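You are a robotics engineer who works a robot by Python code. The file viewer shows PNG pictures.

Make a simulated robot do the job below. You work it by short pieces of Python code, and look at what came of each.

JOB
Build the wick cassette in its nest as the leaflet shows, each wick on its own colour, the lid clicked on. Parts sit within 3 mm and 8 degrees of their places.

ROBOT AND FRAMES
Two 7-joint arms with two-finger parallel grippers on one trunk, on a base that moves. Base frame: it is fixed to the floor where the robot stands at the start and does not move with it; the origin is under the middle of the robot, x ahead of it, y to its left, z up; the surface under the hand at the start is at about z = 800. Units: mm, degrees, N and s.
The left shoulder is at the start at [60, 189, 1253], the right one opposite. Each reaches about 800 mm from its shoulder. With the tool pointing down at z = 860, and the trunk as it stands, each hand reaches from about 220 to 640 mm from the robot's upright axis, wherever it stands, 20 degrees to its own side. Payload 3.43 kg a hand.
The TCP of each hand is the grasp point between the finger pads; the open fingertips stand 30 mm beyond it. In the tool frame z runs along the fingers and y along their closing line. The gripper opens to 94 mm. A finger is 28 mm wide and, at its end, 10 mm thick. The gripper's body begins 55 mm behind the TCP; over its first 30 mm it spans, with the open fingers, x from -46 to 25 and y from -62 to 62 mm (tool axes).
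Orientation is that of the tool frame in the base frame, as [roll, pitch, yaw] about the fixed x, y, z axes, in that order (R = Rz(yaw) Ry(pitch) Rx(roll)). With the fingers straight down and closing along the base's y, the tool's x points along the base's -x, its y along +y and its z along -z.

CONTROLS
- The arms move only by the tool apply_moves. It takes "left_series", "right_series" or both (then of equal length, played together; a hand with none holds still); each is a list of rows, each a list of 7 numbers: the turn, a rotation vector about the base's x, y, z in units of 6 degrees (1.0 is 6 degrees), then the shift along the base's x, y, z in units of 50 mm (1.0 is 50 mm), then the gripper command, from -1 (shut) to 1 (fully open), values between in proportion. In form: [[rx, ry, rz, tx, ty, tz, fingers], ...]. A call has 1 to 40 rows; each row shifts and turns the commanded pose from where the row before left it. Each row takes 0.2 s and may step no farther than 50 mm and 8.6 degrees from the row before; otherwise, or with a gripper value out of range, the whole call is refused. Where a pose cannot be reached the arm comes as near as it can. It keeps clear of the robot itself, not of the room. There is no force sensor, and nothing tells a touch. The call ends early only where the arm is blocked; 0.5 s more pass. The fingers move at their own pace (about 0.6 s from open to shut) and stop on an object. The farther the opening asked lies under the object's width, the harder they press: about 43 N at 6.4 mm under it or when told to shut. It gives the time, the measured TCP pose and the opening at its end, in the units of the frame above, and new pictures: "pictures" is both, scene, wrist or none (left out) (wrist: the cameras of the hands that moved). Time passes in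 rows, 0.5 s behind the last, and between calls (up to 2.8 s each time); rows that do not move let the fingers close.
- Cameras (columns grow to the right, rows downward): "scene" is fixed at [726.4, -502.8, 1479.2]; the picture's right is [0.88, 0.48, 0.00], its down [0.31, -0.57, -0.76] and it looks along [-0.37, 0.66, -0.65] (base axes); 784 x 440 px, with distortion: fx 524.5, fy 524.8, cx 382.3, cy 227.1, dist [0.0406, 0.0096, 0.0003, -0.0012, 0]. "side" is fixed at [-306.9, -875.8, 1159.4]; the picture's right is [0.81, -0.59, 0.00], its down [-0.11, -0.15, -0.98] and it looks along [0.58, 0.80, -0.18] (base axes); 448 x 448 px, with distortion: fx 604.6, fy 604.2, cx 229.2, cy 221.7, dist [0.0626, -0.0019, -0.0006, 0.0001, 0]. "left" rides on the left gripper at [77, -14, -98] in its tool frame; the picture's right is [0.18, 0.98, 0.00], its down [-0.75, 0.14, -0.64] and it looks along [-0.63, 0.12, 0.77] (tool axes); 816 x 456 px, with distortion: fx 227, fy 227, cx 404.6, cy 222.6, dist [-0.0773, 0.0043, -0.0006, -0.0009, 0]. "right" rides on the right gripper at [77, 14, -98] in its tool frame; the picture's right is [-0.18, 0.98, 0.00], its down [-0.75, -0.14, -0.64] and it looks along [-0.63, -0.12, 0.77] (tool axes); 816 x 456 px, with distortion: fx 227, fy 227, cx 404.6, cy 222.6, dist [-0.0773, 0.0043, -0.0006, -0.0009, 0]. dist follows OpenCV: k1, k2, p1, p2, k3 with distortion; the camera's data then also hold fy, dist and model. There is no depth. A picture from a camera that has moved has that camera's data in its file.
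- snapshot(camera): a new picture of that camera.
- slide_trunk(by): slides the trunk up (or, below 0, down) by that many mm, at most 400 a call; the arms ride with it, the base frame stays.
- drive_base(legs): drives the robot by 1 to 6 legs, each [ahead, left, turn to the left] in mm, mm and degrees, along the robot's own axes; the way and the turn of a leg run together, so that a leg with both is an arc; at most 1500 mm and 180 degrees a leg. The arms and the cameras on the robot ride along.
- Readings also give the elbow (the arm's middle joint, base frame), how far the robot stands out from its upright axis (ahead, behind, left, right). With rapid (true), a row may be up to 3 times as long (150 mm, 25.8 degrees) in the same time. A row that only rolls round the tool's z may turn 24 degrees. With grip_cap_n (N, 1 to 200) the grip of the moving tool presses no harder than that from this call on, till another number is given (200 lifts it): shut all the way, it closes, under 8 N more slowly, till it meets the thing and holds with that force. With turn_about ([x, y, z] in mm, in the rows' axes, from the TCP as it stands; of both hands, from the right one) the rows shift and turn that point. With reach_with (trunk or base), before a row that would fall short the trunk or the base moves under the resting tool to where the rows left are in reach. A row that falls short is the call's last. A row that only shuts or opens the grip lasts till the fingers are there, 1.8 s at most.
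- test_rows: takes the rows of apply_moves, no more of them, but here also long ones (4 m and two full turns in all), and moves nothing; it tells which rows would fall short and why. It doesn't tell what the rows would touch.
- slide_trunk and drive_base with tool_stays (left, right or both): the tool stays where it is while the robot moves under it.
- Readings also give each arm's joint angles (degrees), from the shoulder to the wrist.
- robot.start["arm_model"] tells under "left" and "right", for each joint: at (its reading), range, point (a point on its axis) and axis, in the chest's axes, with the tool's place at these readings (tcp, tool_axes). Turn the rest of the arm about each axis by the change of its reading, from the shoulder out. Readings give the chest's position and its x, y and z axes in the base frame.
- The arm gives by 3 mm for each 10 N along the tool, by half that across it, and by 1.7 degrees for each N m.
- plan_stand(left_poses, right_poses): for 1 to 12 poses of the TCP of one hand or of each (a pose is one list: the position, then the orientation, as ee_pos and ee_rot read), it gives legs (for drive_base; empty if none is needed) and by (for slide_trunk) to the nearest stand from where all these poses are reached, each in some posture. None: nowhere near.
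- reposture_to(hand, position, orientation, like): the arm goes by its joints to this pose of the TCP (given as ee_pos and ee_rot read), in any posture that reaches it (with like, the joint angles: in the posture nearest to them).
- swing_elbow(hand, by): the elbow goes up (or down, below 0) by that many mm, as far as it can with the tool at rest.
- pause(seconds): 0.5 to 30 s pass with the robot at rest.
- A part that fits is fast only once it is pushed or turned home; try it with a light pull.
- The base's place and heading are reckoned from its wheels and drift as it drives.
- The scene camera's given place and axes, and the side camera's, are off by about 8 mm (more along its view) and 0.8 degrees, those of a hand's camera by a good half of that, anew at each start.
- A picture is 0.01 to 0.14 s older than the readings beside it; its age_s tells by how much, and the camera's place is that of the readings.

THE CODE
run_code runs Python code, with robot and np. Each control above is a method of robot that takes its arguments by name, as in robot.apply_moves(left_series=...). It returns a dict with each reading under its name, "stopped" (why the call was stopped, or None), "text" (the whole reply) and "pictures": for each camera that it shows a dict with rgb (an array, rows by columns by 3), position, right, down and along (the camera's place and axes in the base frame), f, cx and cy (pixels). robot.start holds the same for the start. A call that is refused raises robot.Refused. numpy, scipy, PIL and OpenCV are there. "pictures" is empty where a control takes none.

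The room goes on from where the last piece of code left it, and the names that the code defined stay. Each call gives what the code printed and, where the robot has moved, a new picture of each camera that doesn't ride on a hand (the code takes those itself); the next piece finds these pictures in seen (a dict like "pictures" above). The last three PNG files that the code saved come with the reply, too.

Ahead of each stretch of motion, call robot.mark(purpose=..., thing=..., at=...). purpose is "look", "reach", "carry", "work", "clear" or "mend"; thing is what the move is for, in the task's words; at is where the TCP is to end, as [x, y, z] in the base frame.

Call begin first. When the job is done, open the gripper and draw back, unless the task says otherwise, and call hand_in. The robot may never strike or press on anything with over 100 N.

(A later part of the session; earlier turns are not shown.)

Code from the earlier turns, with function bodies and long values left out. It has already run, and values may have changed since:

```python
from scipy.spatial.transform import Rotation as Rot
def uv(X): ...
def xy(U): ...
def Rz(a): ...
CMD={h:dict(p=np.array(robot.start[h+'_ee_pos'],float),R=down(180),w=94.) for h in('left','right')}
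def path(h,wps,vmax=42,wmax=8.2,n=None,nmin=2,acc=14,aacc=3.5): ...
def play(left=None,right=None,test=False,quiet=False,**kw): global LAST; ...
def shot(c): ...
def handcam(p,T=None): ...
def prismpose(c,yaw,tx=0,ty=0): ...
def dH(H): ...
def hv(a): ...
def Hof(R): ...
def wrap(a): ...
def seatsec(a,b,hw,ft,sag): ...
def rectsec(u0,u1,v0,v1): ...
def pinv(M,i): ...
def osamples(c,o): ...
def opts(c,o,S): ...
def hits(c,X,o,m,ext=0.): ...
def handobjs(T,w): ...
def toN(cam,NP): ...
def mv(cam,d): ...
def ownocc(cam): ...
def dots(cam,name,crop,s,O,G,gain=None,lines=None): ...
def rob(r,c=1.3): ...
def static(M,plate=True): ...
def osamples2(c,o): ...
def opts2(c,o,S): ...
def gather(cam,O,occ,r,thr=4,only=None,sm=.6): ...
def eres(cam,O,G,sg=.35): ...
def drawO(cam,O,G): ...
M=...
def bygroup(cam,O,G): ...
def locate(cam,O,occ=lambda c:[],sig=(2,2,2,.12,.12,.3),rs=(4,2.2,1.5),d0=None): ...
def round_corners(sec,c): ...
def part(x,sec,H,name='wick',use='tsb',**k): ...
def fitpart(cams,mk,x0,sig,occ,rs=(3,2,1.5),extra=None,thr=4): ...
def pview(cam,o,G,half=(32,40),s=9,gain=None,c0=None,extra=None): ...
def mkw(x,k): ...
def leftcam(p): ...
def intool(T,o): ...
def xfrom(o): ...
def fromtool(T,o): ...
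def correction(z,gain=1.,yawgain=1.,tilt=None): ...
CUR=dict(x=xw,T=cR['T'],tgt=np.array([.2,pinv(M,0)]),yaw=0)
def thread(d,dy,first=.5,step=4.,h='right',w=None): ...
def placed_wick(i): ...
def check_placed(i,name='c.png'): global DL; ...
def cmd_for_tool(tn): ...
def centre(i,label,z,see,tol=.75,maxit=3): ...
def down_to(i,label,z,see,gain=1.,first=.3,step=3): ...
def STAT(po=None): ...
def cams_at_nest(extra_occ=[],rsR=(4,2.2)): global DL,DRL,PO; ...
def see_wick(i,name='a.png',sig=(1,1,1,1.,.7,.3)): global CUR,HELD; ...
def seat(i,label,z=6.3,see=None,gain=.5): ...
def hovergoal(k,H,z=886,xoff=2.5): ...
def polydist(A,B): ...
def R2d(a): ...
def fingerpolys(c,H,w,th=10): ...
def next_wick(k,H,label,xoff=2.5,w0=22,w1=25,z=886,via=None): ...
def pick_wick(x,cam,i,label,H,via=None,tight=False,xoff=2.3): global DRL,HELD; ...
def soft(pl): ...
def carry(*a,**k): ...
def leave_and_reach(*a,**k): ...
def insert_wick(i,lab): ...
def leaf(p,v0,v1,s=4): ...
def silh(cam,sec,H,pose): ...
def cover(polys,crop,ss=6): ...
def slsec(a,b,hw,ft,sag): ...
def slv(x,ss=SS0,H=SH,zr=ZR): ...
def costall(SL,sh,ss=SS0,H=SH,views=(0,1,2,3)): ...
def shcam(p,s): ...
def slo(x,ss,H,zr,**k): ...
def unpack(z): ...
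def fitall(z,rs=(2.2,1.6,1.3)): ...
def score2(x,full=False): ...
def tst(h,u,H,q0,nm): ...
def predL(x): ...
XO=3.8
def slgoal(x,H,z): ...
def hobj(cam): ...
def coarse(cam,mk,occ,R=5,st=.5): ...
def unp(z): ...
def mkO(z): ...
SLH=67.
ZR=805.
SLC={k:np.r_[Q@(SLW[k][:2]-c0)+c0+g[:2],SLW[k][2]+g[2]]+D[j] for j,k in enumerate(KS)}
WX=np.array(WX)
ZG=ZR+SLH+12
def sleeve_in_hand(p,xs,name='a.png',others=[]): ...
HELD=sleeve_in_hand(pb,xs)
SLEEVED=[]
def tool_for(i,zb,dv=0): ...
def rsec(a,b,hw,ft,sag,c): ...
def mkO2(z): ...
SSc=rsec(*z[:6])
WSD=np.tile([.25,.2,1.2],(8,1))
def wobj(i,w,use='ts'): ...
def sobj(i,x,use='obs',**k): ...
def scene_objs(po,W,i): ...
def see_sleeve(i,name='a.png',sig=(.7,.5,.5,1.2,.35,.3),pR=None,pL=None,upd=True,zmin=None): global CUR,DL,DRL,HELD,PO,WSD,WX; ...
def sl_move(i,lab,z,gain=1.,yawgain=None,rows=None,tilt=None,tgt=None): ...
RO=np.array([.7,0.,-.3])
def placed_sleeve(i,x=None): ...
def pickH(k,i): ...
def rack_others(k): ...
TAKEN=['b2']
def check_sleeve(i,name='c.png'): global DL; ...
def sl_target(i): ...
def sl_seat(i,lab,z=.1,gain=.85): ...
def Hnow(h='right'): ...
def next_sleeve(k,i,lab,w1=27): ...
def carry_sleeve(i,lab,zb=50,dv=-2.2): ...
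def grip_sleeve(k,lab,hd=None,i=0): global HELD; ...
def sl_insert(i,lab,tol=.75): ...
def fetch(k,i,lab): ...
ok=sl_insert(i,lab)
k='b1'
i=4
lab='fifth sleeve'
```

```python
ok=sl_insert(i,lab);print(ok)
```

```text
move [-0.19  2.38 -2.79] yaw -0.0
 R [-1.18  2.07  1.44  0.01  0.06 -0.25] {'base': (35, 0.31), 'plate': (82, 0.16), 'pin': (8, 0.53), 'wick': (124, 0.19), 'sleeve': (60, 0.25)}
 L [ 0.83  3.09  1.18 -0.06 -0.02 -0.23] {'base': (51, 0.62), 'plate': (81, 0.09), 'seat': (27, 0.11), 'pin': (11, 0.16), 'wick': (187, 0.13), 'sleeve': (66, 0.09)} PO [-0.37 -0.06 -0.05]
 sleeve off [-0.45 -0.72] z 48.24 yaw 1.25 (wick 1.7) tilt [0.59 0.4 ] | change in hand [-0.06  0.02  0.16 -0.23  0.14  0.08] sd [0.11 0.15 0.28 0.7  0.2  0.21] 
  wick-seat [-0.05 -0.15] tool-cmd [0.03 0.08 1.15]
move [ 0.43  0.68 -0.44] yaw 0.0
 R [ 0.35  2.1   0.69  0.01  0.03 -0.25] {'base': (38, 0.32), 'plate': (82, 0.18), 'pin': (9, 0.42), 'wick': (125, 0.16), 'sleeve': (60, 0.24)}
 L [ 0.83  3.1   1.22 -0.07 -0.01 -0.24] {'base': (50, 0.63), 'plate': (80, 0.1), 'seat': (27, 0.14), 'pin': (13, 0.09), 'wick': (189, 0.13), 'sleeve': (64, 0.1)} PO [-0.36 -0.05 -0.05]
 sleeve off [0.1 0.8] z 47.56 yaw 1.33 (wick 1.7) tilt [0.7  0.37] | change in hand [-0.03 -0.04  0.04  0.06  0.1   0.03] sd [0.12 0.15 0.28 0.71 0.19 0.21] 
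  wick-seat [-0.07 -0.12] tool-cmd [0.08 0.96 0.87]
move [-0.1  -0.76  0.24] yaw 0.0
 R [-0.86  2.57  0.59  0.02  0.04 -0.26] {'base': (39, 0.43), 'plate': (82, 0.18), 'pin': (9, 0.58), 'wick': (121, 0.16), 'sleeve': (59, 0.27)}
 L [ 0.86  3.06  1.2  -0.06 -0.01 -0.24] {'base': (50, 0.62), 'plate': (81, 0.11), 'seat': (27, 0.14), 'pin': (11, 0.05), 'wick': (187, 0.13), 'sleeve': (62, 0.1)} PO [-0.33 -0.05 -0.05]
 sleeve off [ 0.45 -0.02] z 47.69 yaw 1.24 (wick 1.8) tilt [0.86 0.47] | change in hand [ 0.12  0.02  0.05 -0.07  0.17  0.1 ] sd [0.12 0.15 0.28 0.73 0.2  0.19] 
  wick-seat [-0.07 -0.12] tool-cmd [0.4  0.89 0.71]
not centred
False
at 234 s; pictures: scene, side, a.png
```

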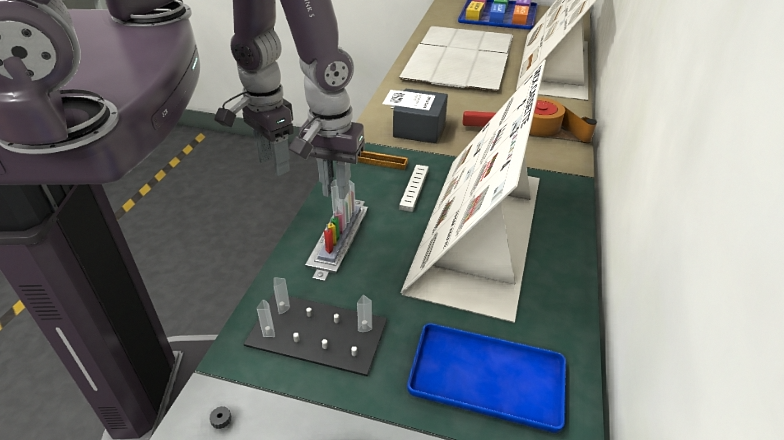

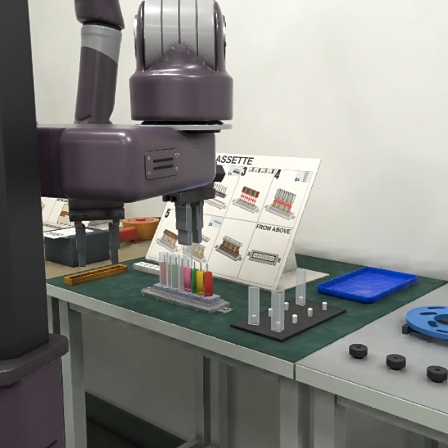

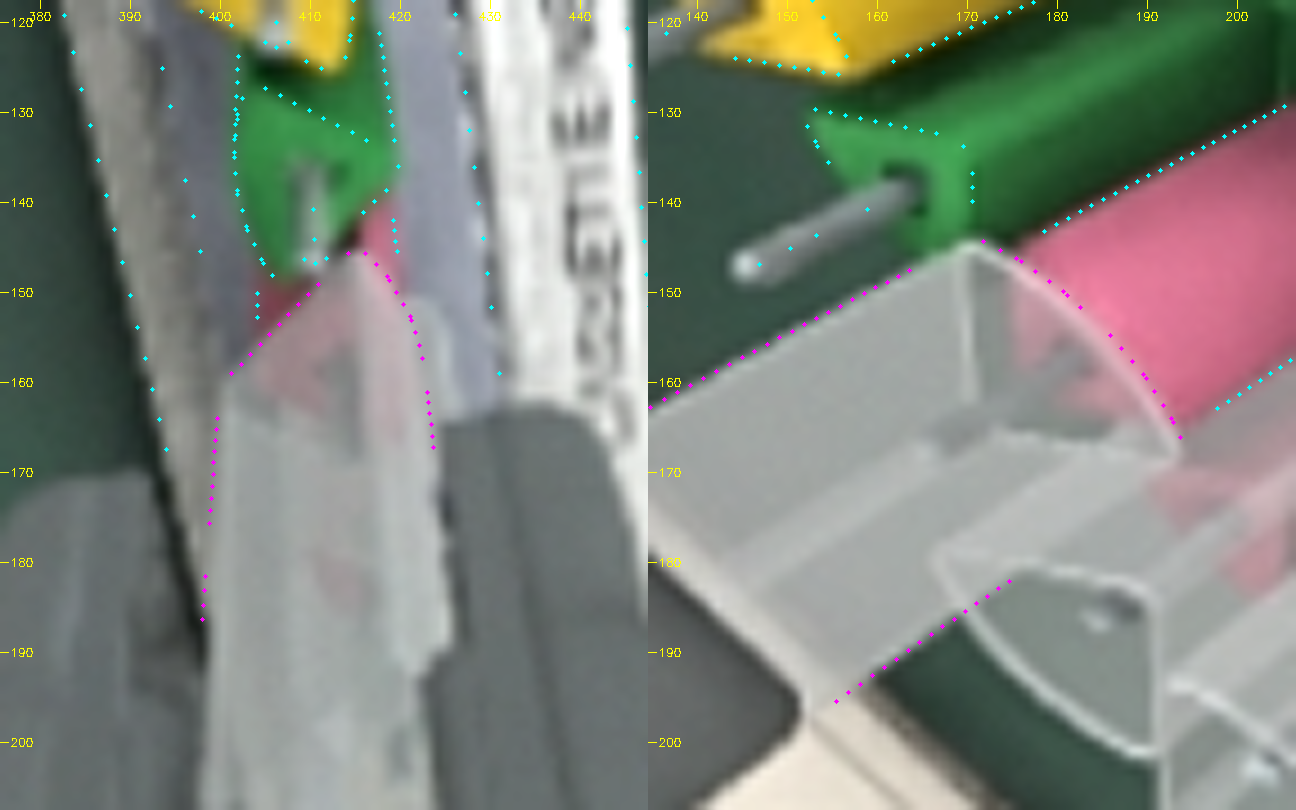

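```python
def sl_seat(i,lab,z=-.3,gain=.85):
    s=1-2*(i%2);CUR['tgt']=np.array([.42*s,pinv(M,i)-.1]);CUR['yaw']=(i%2)*180;x=CUR['x']
    tl=np.where(np.abs(x[4:6])>.5,-x[4:6]*.7,0)
    ey=wrap(x[3]-CUR['yaw']);d,dy=correction(z,gain=gain,yawgain=.85 if abs(ey)>.8 else 0,tilt=tl);c=CMD['right'];print('seat',d.round(2),round(dy,2),tl.round(2));z0=x[2]
    pr=[]
    for a,zz in((.25,z0-5),(.6,z0*.55+3),(.9,14.5),(1,9.3),(1,6.5),(1,4),(1,1.6),(1,z)):
        pr.append((c['p']+xy([d[0]*a,d[1]*a,zz-z0]),Rot.from_rotvec(np.radians(xy([*tl,0]))*a).as_matrix()@Rz(dy*a)@c['R'],0))
    robot.mark(purpose='carry',thing=lab,at=pr[-1][0].tolist());play(right=pr,quiet=True)
def sl_insert(i,lab,tol=1.1,tcs=None):
    tcs=tcs or [CUR['tc'].copy()]
    for it in range(3):
        CUR['tgt'],CUR['yaw']=sl_target(i);e=CUR['x'][:2]-CUR['tgt']
        if np.linalg.norm(e)<tol and abs(wrap(CUR['x'][3]-CUR['yaw']))<1.5: break
        if it==2: print('not centred');return False
        sl_move(i,lab,47.8,gain=1,rows=[(1,1)] if CUR['x'][2]<49 else None);see_sleeve(i);tcs.append(CUR['tc'].copy())
    t=sl_target(i)[0]+(CUR['tc']-np.mean(tcs,0))[:2]   # aim by the mean landing error
    sl_move(i,lab,42,gain=1,yawgain=0,rows=[(1,.1),(1,.4),(1,.7),(1,1)],tgt=t);x=see_sleeve(i,sig=(.7,.5,1.5,1.2,.35,.6))
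    if x[2]>43.6 or np.abs(CUR['e'][:3]).max()>1.: print('caught?');return False
    sl_seat(i,lab);x=see_sleeve(i,sig=(.7,.5,2.5,1.2,.35,.6));return x[2]<1.6
ok=sl_insert(i,lab,tcs=[np.array(a) for a in([.43,.69,.87],[.03,.08,1.15],[.08,.96,.87],[.4,.89,.71])]);print(ok)
```

```text
move [-0.28  0.26 -5.69] yaw 0.0
 R [-0.08  3.15  0.68 -0.02  0.03 -0.23] {'base': (34, 0.3), 'plate': (81, 0.17), 'pin': (8, 0.48), 'wick': (123, 0.19), 'sleeve': (52, 0.25)}
 L [ 0.92  3.08  1.15 -0.05 -0.01 -0.24] {'base': (50, 0.53), 'plate': (81, 0.1), 'seat': (27, 0.11), 'pin': (10, 0.09), 'wick': (179, 0.15), 'sleeve': (58, 0.11)} PO [-0.33 -0.   -0.05]
 sleeve off [-0.18  0.27] z 42.91 yaw 1.31 (wick 1.8) tilt [0.77 0.44] | change in hand [-0.09 -0.07  0.18  0.04 -0.09 -0.08] sd [0.13 0.16 0.33 0.81 0.22 0.25] 
  wick-seat [-0.07 -0.1 ] tool-cmd [0.21 1.   1.45]
seat [ -0.15   0.47 -43.19] -1.11 [-0.54  0.  ]
 R [ 0.11  3.17  0.48  0.02  0.1  -0.16] {'base': (29, 0.35), 'plate': (71, 0.16), 'pin': (13, 0.44), 'wick': (123, 0.17), 'sleeve': (22, 0.32)}
 L [ 1.35  3.33  1.18 -0.08  0.02 -0.21] {'base': (51, 0.73), 'plate': (81, 0.08), 'seat': (17, 0.06), 'pin': (3, 0.14), 'wick': (133, 0.15), 'sleeve': (35, 0.07)} PO [ 0.04 -0.   -0.  ]
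 sleeve off [-0.29 -0.23] z -0.47 yaw 0.07 (wick 1.8) tilt [0.3  1.05] | change in hand [ 0.04 -0.07 -0.25 -0.2   0.08  0.58] sd [0.29 0.18 0.38 0.99 0.29 0.29] 
  wick-seat [-0.07 -0.1 ] tool-cmd [0.24 0.85 1.55]
True
at 237 s; pictures: scene, side, a.png
```

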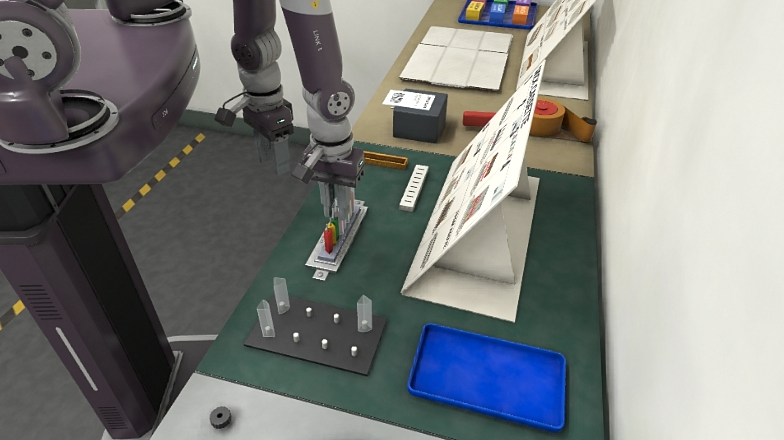

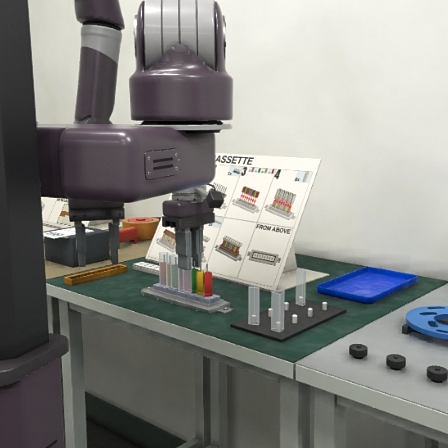

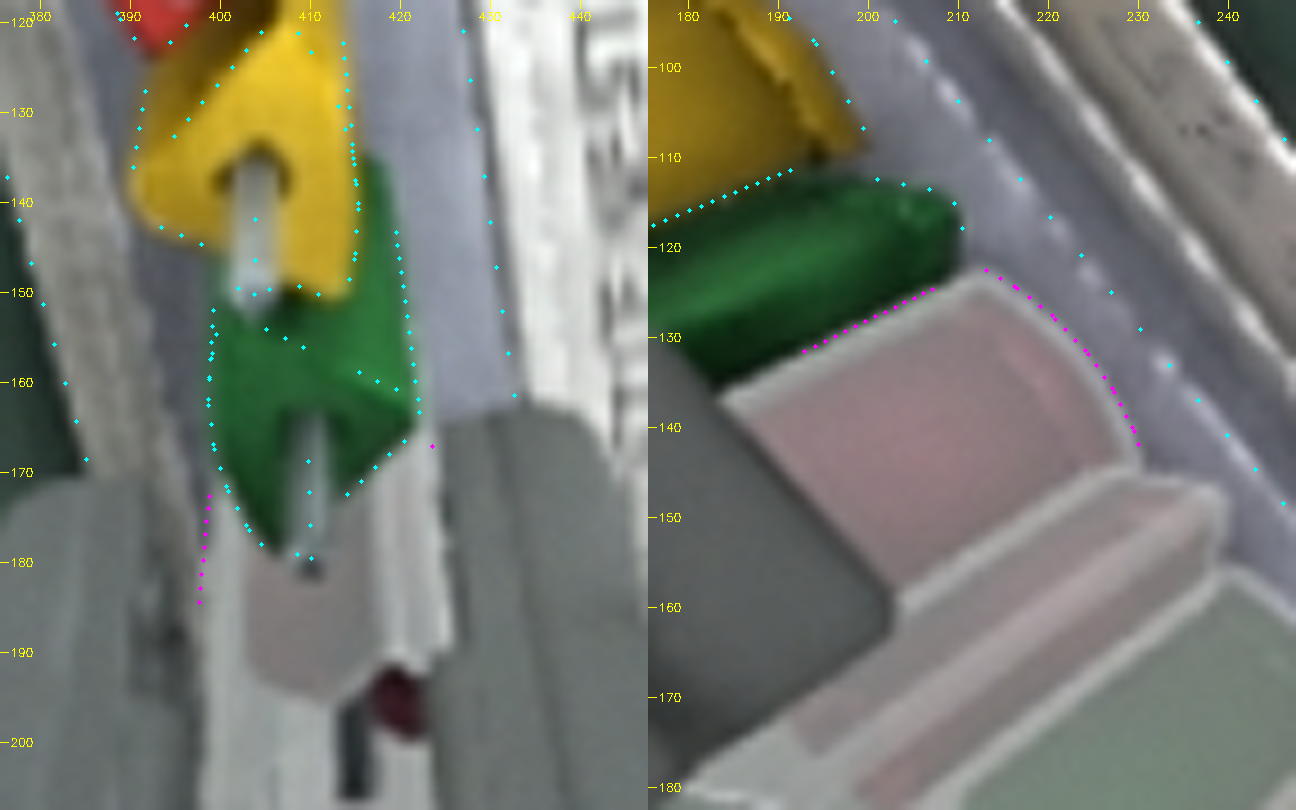

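```python
def next_sleeve(k,i,lab,w1=27):
    xs=SLC[k];H=pickH(k,i);g=slgoal(xs,H,ZG)+RO;c=uv(CMD['right']['p']);H0=Hnow();dy=H-H0
    e=g+[0,0,26];L=np.linalg.norm(e[:2]-c[:2]);dr=(e-c)*[1,1,0]/L
    a=[(CMD['right']['p'].copy(),CMD['right']['R'],w1)];w_=CMD['right']['w'];CMD['right']['w']=w1
    wps=[(xy(c+[0,0,21]),None,w1),(xy(c+dr*16+[0,0,36]),dH(H0+dy*.06),w1),(xy(np.r_[(c+dr*L*.55)[:2],933]),dH(H0+dy*.62),w1),(xy(np.r_[(e-dr*18)[:2],e[2]+8]),dH(H0+dy*.96),w1),(xy(e),dH(H),w1)]
    b=path('right',wps,vmax=45,acc=11);R=b[-1][1];b+=[(xy(g+[0,0,26*(1-f)]),R,w1) for f in(.17,.48,.78,.95,1)]
    t=play(right=a+b,test=True)
    if 'every row' not in t: CMD['right']['w']=w_;return False
    robot.mark(purpose='clear',thing='sleeve on its wick',at=CMD['right']['p'].tolist());play(right=a,quiet=True)
    robot.mark(purpose='reach',thing=lab,at=b[-1][0].tolist());play(right=b);return True
TC=np.array([.25-.6,.75,1.])
SLEEVED.append(placed_sleeve(4));k='a3';i=5;lab='sixth sleeve'
print(fetch(k,i,lab))
```

```text
19 rows: every row is in reach
t 241.7 stopped None
  left uv [162.8 111.7 921.7] -cmd [ 0.8 -0.3  0.7] rot-cmd [-0.28  0.1  -0.1 ] w 46.0 q [-27.4, 21.0, 56.9, 110.6, -1.6, -8.4, 68.5]
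  right uv [ 424.4 -157.   882.5] -cmd [ 0.6 -1.6 -1.2] rot-cmd [ 0.28 -0.04  0.45] w 26.6 q [9.0, 47.0, 34.9, 87.4, 1.2, 10.5, -17.3]
sleeve [-2.7   1.41 -0.18  0.28  0.02  0.07] sd [0.18 0.13 0.38 0.75 0.14 0.23] n 103 
 in tool: top [-1.45  2.19 11.5 ] bottom [-1.12  2.05 78.49] yaw 90.14 tool-cmd [ 0.74 -1.84 -0.4 ]
sleeve 4 stands at [-0.02 -0.24  0.16  0.09 -0.18 -0.02] sd [0.39 0.14 0.41 1.01 0.16 0.38]
shift 2.4 3.0
width 17.5
sleeve [ 0.53  0.1   0.1  -0.46  0.41  0.45] sd [0.44 0.47 0.48 1.6  0.47 0.41] n 27 
 in tool: top [-6.38 -4.24 11.34] bottom [-6.03 -3.91 78.33] yaw 90.53 tool-cmd [ 0.55 -1.25 -0.26]
19 rows: every row is in reach
t 247.6 stopped None
  left uv [162.5 112.2 921.7] -cmd [0.5 0.2 0.7] rot-cmd [-0.28  0.1  -0.1 ] w 46.0 q [-27.3, 21.0, 56.9, 110.5, -1.6, -8.3, 68.5]
  right uv [312.8  11.1 948.3] -cmd [ 0.6 -0.6  1.5] rot-cmd [0.22 0.4  0.07] w 17.5 q [-24.4, 31.8, 37.0, 100.1, 0.7, 10.8, -48.5]
 R [-0.38  1.78  0.45  0.01  0.06 -0.15] {'base': (30, 0.41), 'plate': (65, 0.15), 'pin': (9, 0.46), 'wick': (90, 0.19), 'sleeve': (25, 0.16)}
 L [ 1.35  3.    1.18 -0.05  0.01 -0.23] {'base': (50, 0.68), 'plate': (81, 0.07), 'seat': (18, 0.14), 'pin': (5, 0.31), 'wick': (121, 0.15), 'sleeve': (17, 0.64)} PO [ 0.08  0.02 -0.02]
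 sleeve off [-0.65 -0.67] z 51.11 yaw -0.63 (wick -0.8) tilt [-0.24  0.35] | change in hand [-0.11  0.37  0.42  0.16 -0.28  0.05] sd [0.18 0.25 0.33 1.06 0.28 0.21] 
  wick-seat [ 0.33 -0.16] tool-cmd [-0.14  1.47  1.65]
True
at 248 s; pictures: scene, side, c.png, b.png, a.png
```

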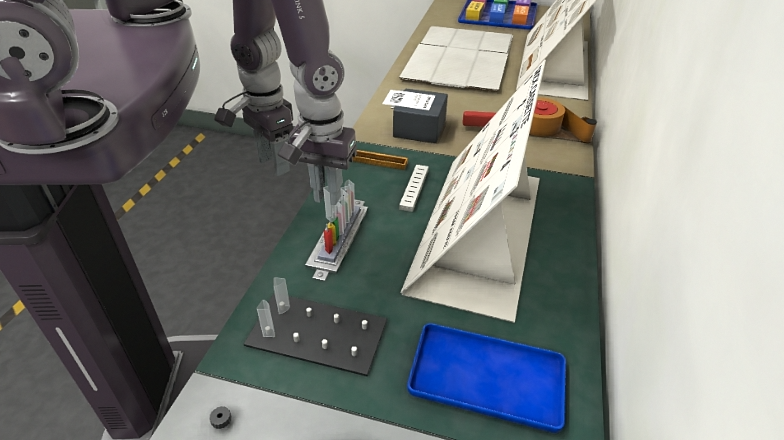

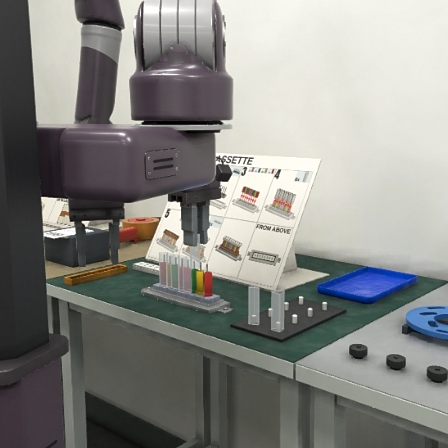

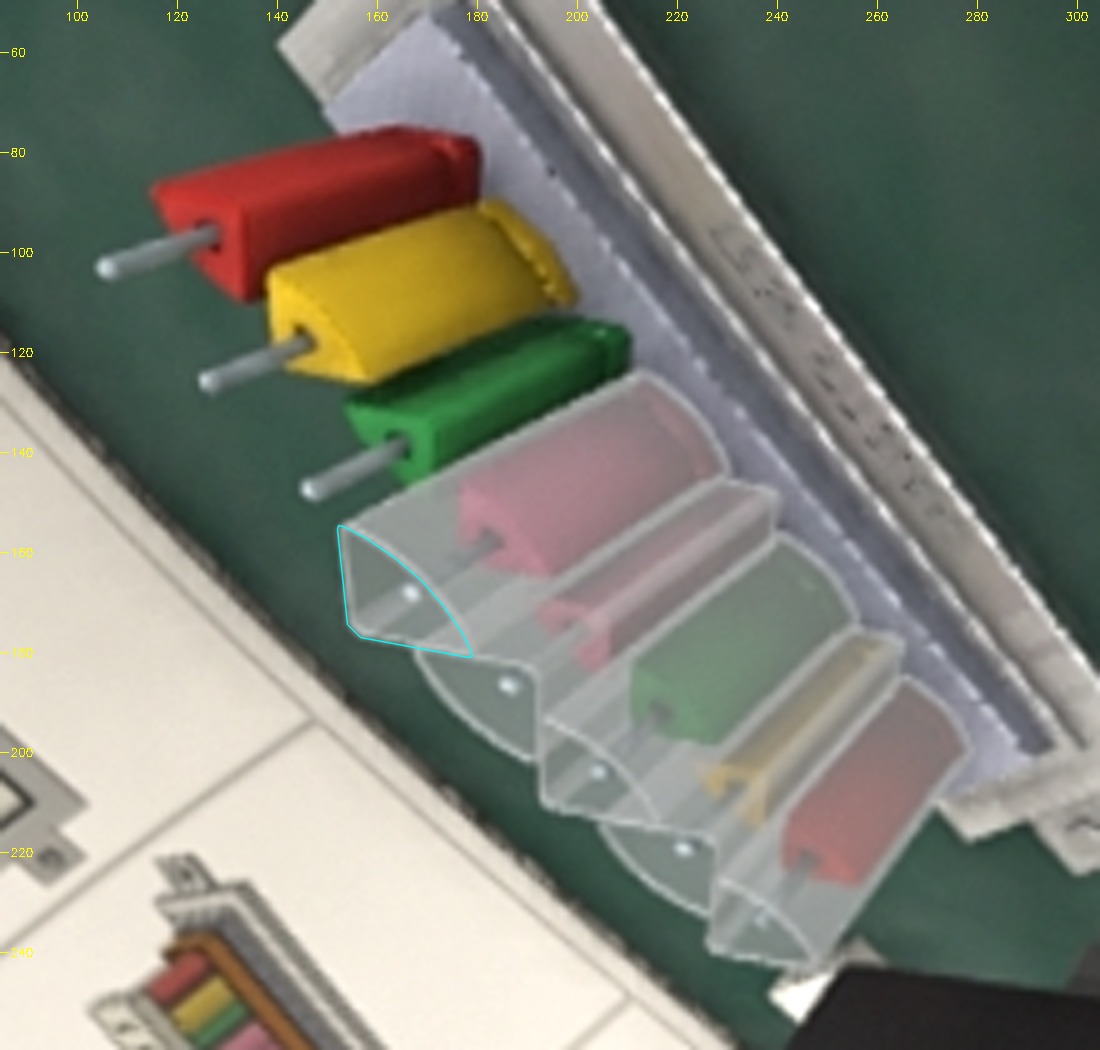

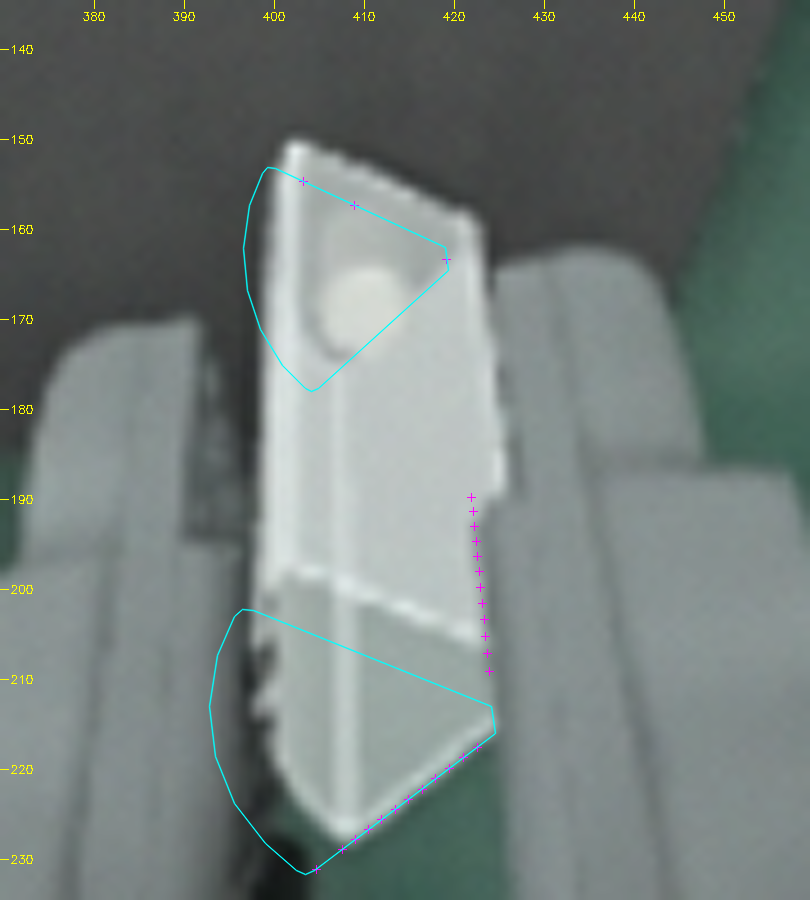

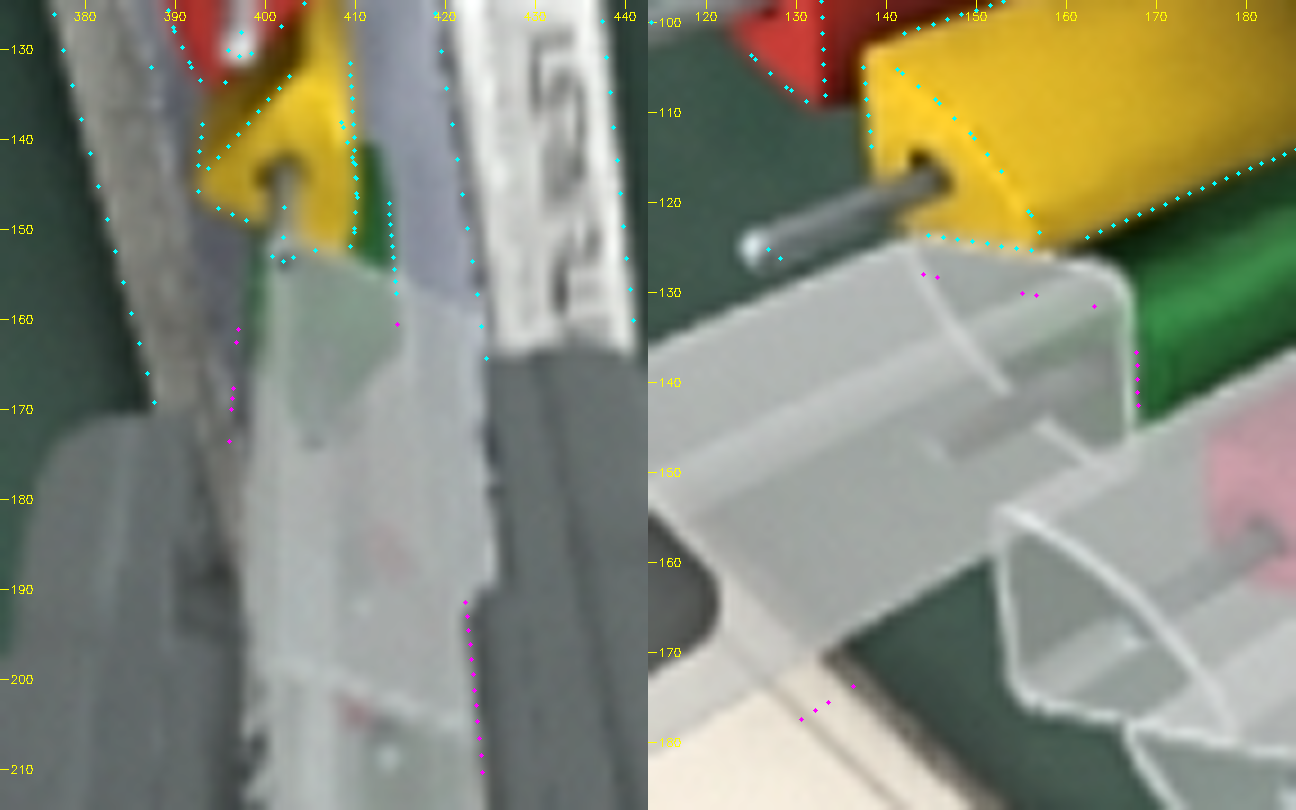

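```python
Rt=HELD['pose'][1];yaw=90.3
def nominal_held(xo,i,z=11.9):
    yw=np.radians(-90.3 if i%2==0 else 90.3);R=np.array([[np.cos(yw),np.sin(yw),0],[np.sin(yw),-np.cos(yw),0],[0,0,-1]])
    return dict(HELD,pose=(np.array([xo,.78 if i%2==0 else -.85,z]),R))
print(Rt.round(3));HELD=nominal_held(-4.1,5);print(HELD['pose'][1].round(3))
WX[5]=[.15,pinv(M,5)-.18,6.6,178.3,0,0];WSD[5]=[.2,.2,1]
x=see_sleeve(5,sig=(.8,.8,.7,1.5,.4,.4))
```

```text
[[-0.01  1.   -0.01]
 [ 1.    0.01 -0.01]
 [-0.01 -0.01 -1.  ]]
[[-0.01  1.    0.  ]
 [ 1.    0.01  0.  ]
 [ 0.    0.   -1.  ]]
 R [-0.35  1.81  0.62 -0.01  0.08 -0.16] {'base': (28, 0.37), 'plate': (65, 0.16), 'pin': (6, 0.4), 'wick': (86, 0.18), 'sleeve': (44, 0.26)}
 L [ 1.41  2.97  1.12 -0.02 -0.01 -0.22] {'base': (50, 0.65), 'plate': (81, 0.08), 'seat': (18, 0.13), 'pin': (4, 0.26), 'wick': (110, 0.13), 'sleeve': (77, 0.09)} PO [ 0.11  0.04 -0.04]
 sleeve off [-3.35 -3.16] z 50.49 yaw 0.05 (wick -1.7) tilt [0.26 0.63] | change in hand [ 0.21 -0.27  0.2   0.61 -0.05  0.59] sd [0.16 0.18 0.36 0.73 0.17 0.28] 
  wick-seat [ 0.32 -0.18] tool-cmd [-0.08  1.55  1.84]
at 248 s; pictures: a.png
```

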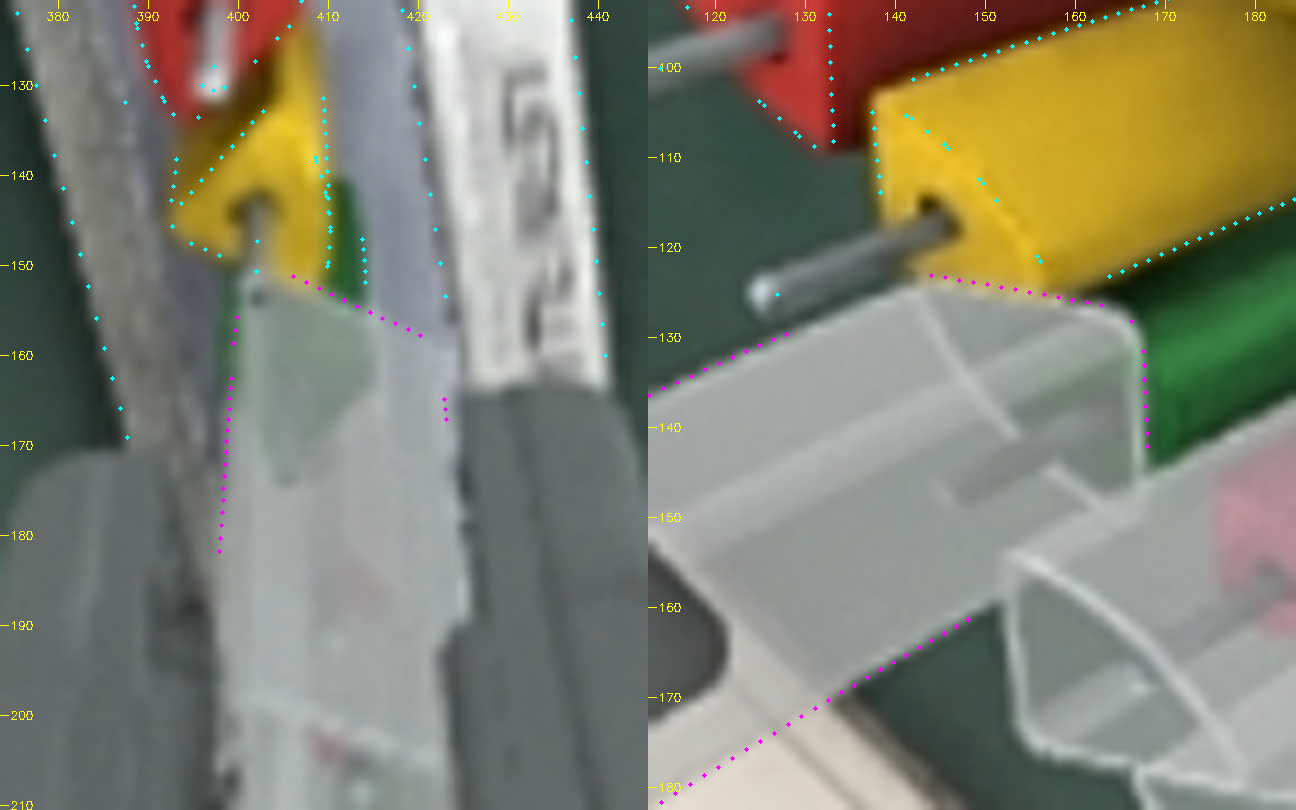

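```python
def grip_sleeve(k,lab,hd=None,i=0):
    global HELD
    c=CMD['right'];pr=[];ex=ey=0
    ey=hd['pose'][0][1]-(.78 if i%2==0 else -.85);ex=hd['pose'][0][0]+XO;ex=0 if -1.5<ex<.9 else ex
    if abs(ey)>.9 or ex: pr=[(c['p']+c['R']@[ex,ey*.9,0],c['R'],c['w'])];print('shift',round(ex,1),round(ey,1))
    p=pr[0][0] if pr else c['p'].copy();pr+=[(p,c['R'],0)]
    robot.mark(purpose='reach',thing=lab,at=p.tolist());r=play(right=pr,grip_cap_n=12,quiet=True);print('width',r['right_gripper_width'])
    if not 16.8<r['right_gripper_width']<18.8: return False
    pb=shot('right');T=handcam(pb)['T'];g=dict(hd,pose=(np.array([hd['pose'][0][0]-ex,.78 if i%2==0 else -.85,hd['pose'][0][2]]),hd['pose'][1]));o=fromtool(T,g);A=uv(o['pose'][1][:,0])
    HELD=sleeve_in_hand(pb,np.r_[uv(o['pose'][0])[:2],np.degrees(np.arctan2(A[1],A[0]))],name='b.png',others=rack_others(k));TAKEN.append(k)
    return abs(HELD['pose'][0][1]-g['pose'][0][1])<.8
ok=sl_insert(i,lab);print(ok)
```

```text
move [ 3.27  3.16 -2.69] yaw -1.41
 R [-0.26  2.78  1.1   0.    0.05 -0.22] {'base': (35, 0.49), 'plate': (71, 0.17), 'pin': (9, 0.28), 'wick': (87, 0.18), 'sleeve': (55, 0.16)}
 L [ 1.59  3.07  1.01 -0.04  0.   -0.22] {'base': (50, 0.69), 'plate': (81, 0.08), 'seat': (18, 0.14), 'pin': (8, 0.16), 'wick': (124, 0.14), 'sleeve': (75, 0.08)} PO [ 0.11  0.02 -0.02]
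 sleeve off [ 0.19 -0.09] z 48.10 yaw -0.58 (wick -1.7) tilt [0.19 0.6 ] | change in hand [-0.29  0.09  0.16  0.73  0.02 -0.09] sd [0.12 0.16 0.29 0.67 0.15 0.17] 
  wick-seat [ 0.34 -0.18] tool-cmd [0.5  1.54 1.99]
move [ 0.1   0.08 -6.1 ] yaw -0.0
 R [ 0.3   3.54  1.22 -0.    0.03 -0.17] {'base': (31, 0.42), 'plate': (72, 0.15), 'pin': (9, 0.44), 'wick': (85, 0.11), 'sleeve': (40, 0.2)}
 L [ 1.5   3.06  1.08 -0.04  0.01 -0.22] {'base': (51, 0.67), 'plate': (81, 0.08), 'seat': (18, 0.14), 'pin': (8, 0.14), 'wick': (119, 0.11), 'sleeve': (56, 0.06)} PO [ 0.06  0.03 -0.03]
 sleeve off [0.41 0.41] z 41.63 yaw -0.25 (wick -1.7) tilt [0.21 0.5 ] | change in hand [-0.04 -0.03  0.4   0.35 -0.02 -0.14] sd [0.15 0.19 0.4  0.79 0.18 0.23] 
  wick-seat [ 0.41 -0.19] tool-cmd [0.8  1.93 1.22]
seat [ -0.86  -0.33 -41.93] 0.0 [ 0.   -0.35]
 R [ 0.78  1.93  1.13  0.01  0.06 -0.12] {'base': (26, 0.3), 'plate': (63, 0.15), 'pin': (6, 0.3), 'seat': (3, 0.08), 'wick': (75, 0.21), 'sleeve': (19, 0.12)}
 L [ 1.42  2.63  1.28  0.    0.01 -0.19] {'base': (50, 0.56), 'plate': (81, 0.08), 'seat': (12, 0.11), 'pin': (1, 0.82), 'wick': (84, 0.15), 'sleeve': (14, 0.05)} PO [ 0.29 -0.25  0.02]
 sleeve off [-0.27  0.09] z 0.35 yaw -0.31 (wick -1.7) tilt [0.26 0.07] | change in hand [-0.09 -0.28  0.15 -0.11 -0.05  0.09] sd [0.19 0.21 0.41 1.06 0.3  0.28] 
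  wick-seat [ 0.41 -0.19] tool-cmd [0.36 2.1  1.7 ]
True
at 251 s; pictures: scene, side, a.png
```

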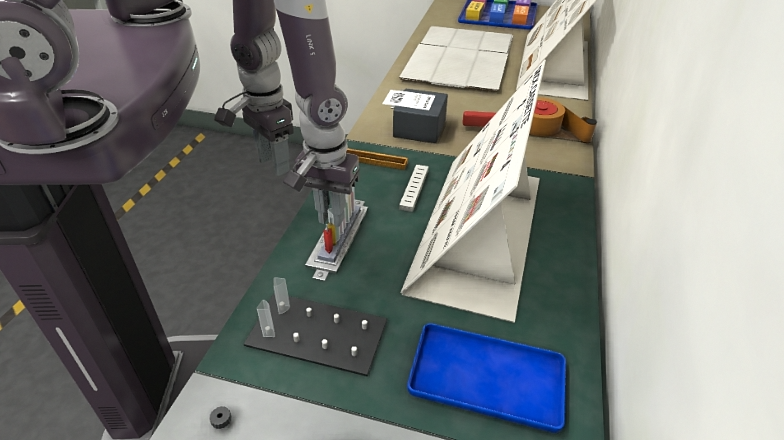

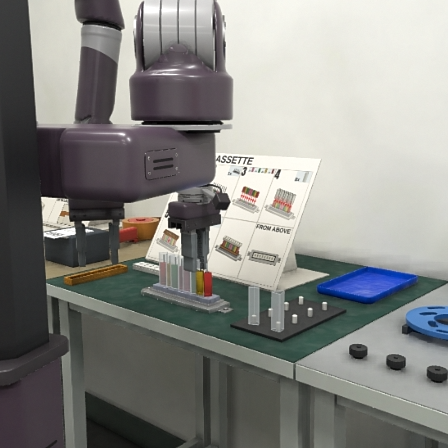

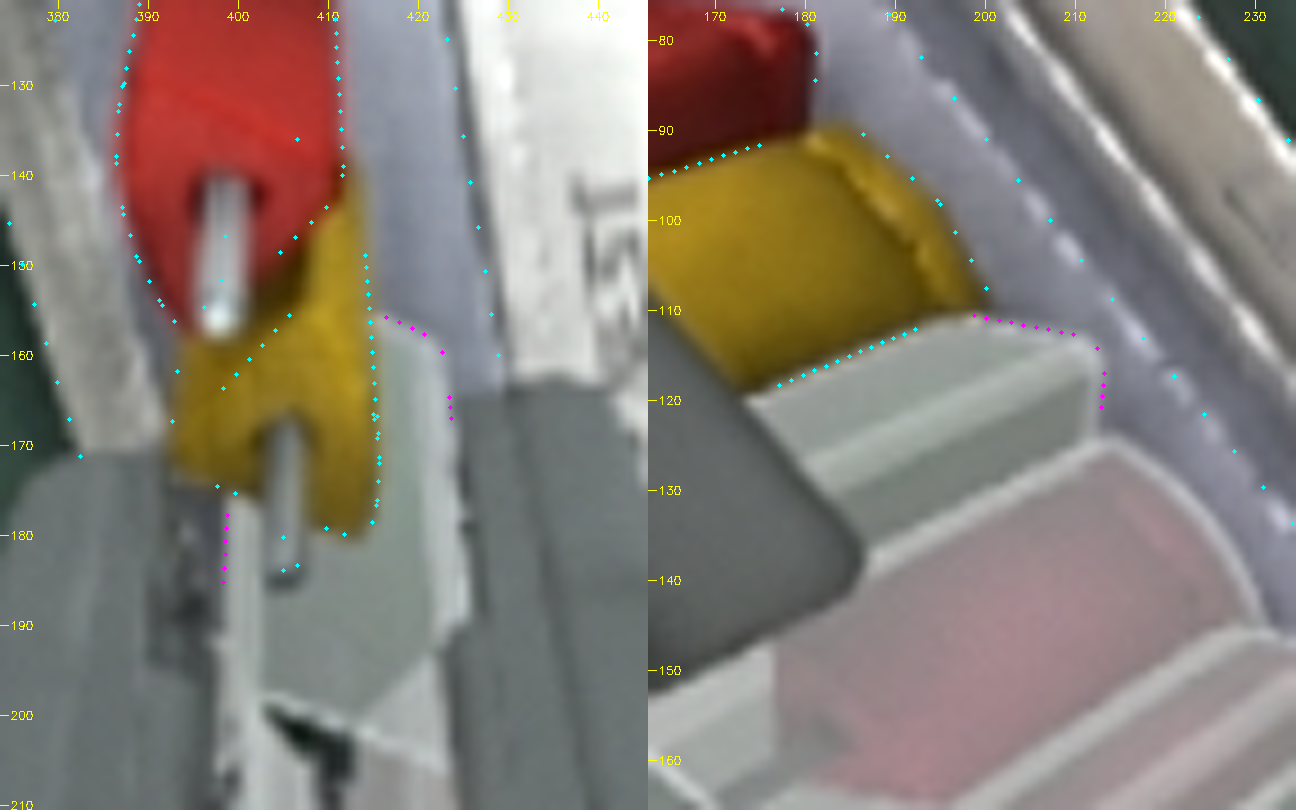

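```python
TC=np.array([.4-.6,1.6,1.5]);SLEEVED.append(placed_sleeve(5));k='b0';i=6;lab='seventh sleeve'
eH=lambda H:1.6*(hv(H)-hv(290))
RO=np.array([.7,0,.2])+eH(pickH(k,i));print(pickH(k,i),RO)
if next_sleeve(k,i,lab,w1=30):
    pa=shot('right');cam=handcam(pa);d=coarse(cam,lambda d:[dict(n='s',sec=SSc,H=SLH,pose=prismpose(xy([*(SLC[k][:2]+d),ZR+SLH]),SLC[k][2]+12.8),use='obs',step=1.2)],hobj(cam),R=6);print(d)
    hd=sleeve_in_hand(pa,SLC[k]+np.r_[d,0],name='b.png',others=rack_others(k));xs=check_sleeve(i-1)
```

```text
138.16170577388937 [-1.04  2.57  0.2 ]
27 rows: every row is in reach
t 257.5 stopped None
  left uv [162.6 111.7 920.8] -cmd [ 0.6 -0.3 -0.2] rot-cmd [-0.28  0.1  -0.1 ] w 46.0 q [-27.3, 21.1, 56.9, 110.5, -1.7, -8.3, 68.6]
  right uv [ 281.2 -203.8  884.8] -cmd [ 0.3 -2.4  0.6] rot-cmd [0.14 0.04 0.14] w 29.5 q [15.3, 9.2, 85.8, 84.9, 35.5, 0.2, 8.3]
[-1.5  1.5]
sleeve [ 0.01  0.19 -0.12  2.09  0.04 -0.01] sd [0.14 0.16 0.38 0.81 0.18 0.18] n 103 
 in tool: top [-2.49  1.17 12.8 ] bottom [-2.57  1.09 79.8 ] yaw -92.05 tool-cmd [ 0.25 -2.11  0.49]
sleeve 5 stands at [-0.01 -0.01 -0.03 -0.92  0.01 -0.  ] sd [0.39 0.3  0.39 1.17 0.32 0.39]
at 258 s; pictures: scene, side, b.png, c.png
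```

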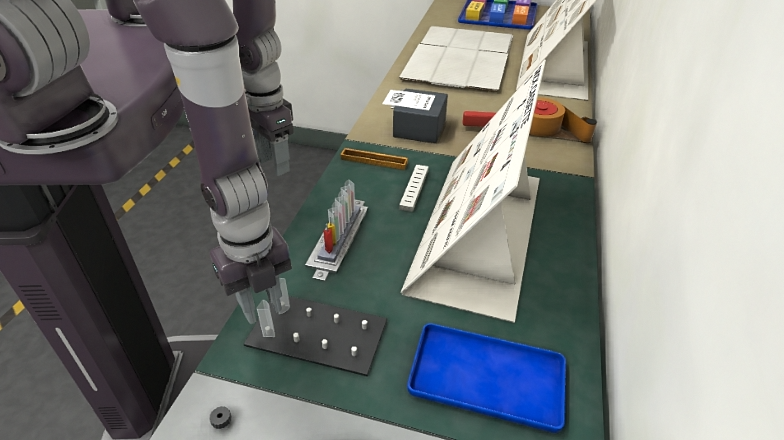

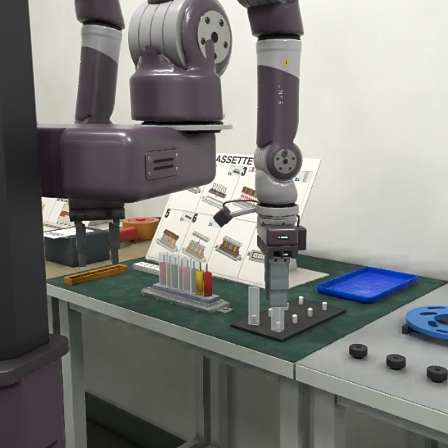

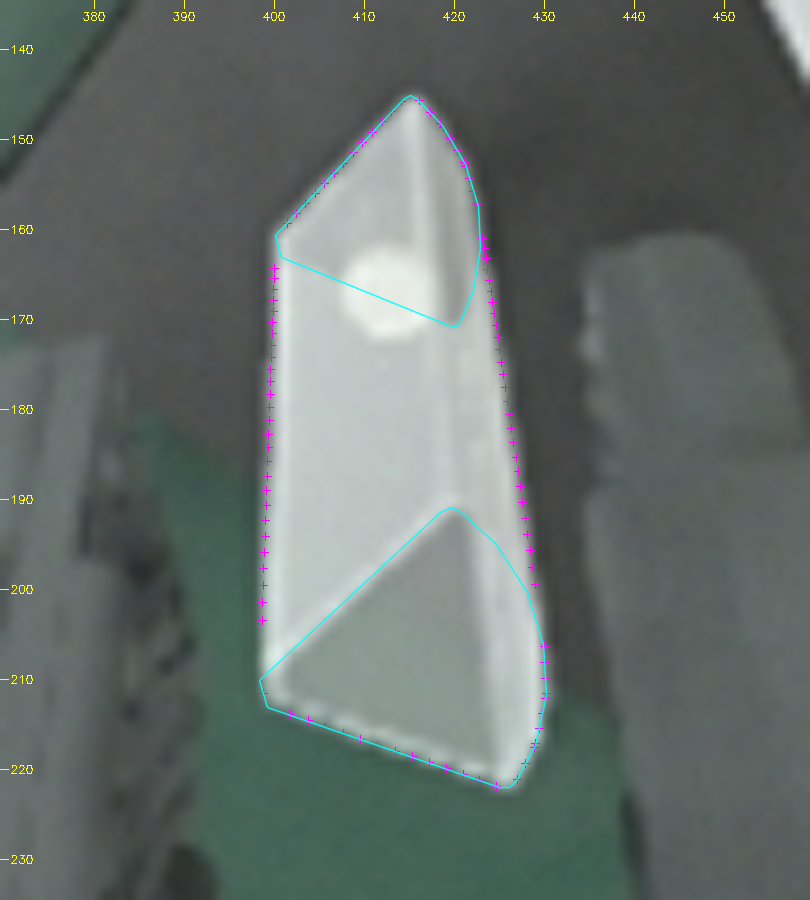

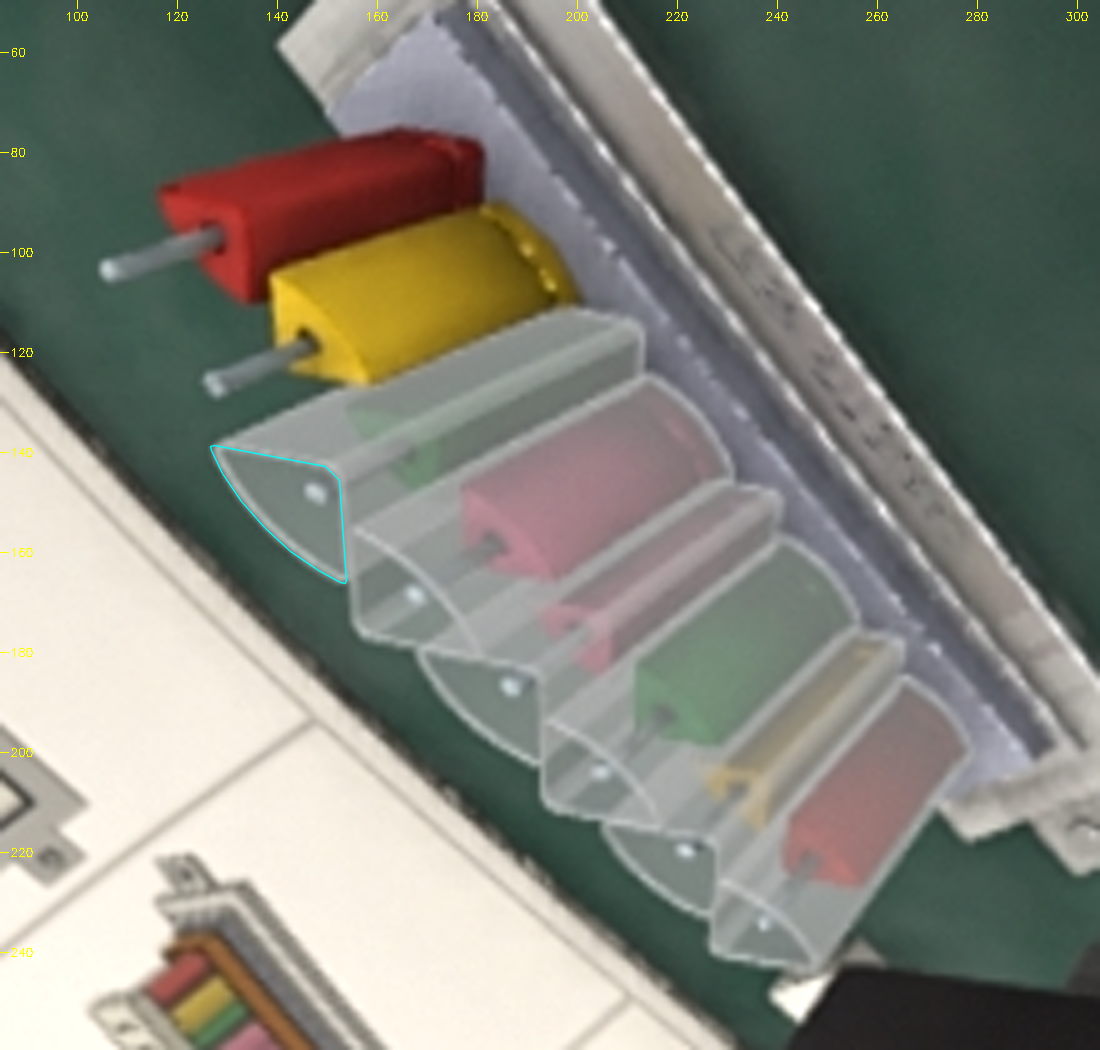

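```python
XO_=XO;XO=2.6
ok=grip_sleeve(k,lab,hd,i);XO=XO_
if ok and carry_sleeve(i,lab): x=see_sleeve(i)
```

```text
width 17.7
sleeve [-0.03  0.2   0.1  -0.69  0.26  0.03] sd [0.17 0.18 0.46 0.89 0.24 0.29] n 62 
 in tool: top [-2.56  0.71 12.94] bottom [-2.39  0.44 79.94] yaw -91.35 tool-cmd [ 0.64 -0.68  0.84]
27 rows: every row is in reach
t 264.4 stopped None
  left uv [162.5 112.2 920.7] -cmd [ 0.5  0.2 -0.3] rot-cmd [-0.28  0.1  -0.1 ] w 46.0 q [-27.3, 21.8, 57.2, 109.8, -1.5, -8.8, 68.4]
  right uv [317.1  -5.1 948.7] -cmd [-0.3 -2.3  0.8] rot-cmd [ 0.33  0.33 -0.01] w 17.7 q [-21.9, 34.6, 32.5, 104.2, 0.9, 8.4, -51.0]
 R [ 0.89  2.73  1.25 -0.03  0.04 -0.08] {'base': (33, 0.53), 'plate': (72, 0.15), 'pin': (5, 0.47), 'wick': (47, 0.18), 'sleeve': (57, 0.21)}
 L [ 1.6   2.64  1.28 -0.01 -0.   -0.21] {'base': (50, 0.55), 'plate': (81, 0.1), 'seat': (12, 0.05), 'wick': (83, 0.1), 'sleeve': (96, 0.13)} PO [ 0.34 -0.33 -0.  ]
 sleeve off [ 0.09 -1.94] z 50.39 yaw 1.77 (wick 1.6) tilt [ 0.14 -0.25] | change in hand [-0.15  0.02  0.07  0.75 -0.02  0.08] sd [0.12 0.18 0.31 0.61 0.16 0.23] 
  wick-seat [-0.2  -0.35] tool-cmd [0.75 1.41 1.81]
at 264 s; pictures: scene, side, b.png, a.png
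```

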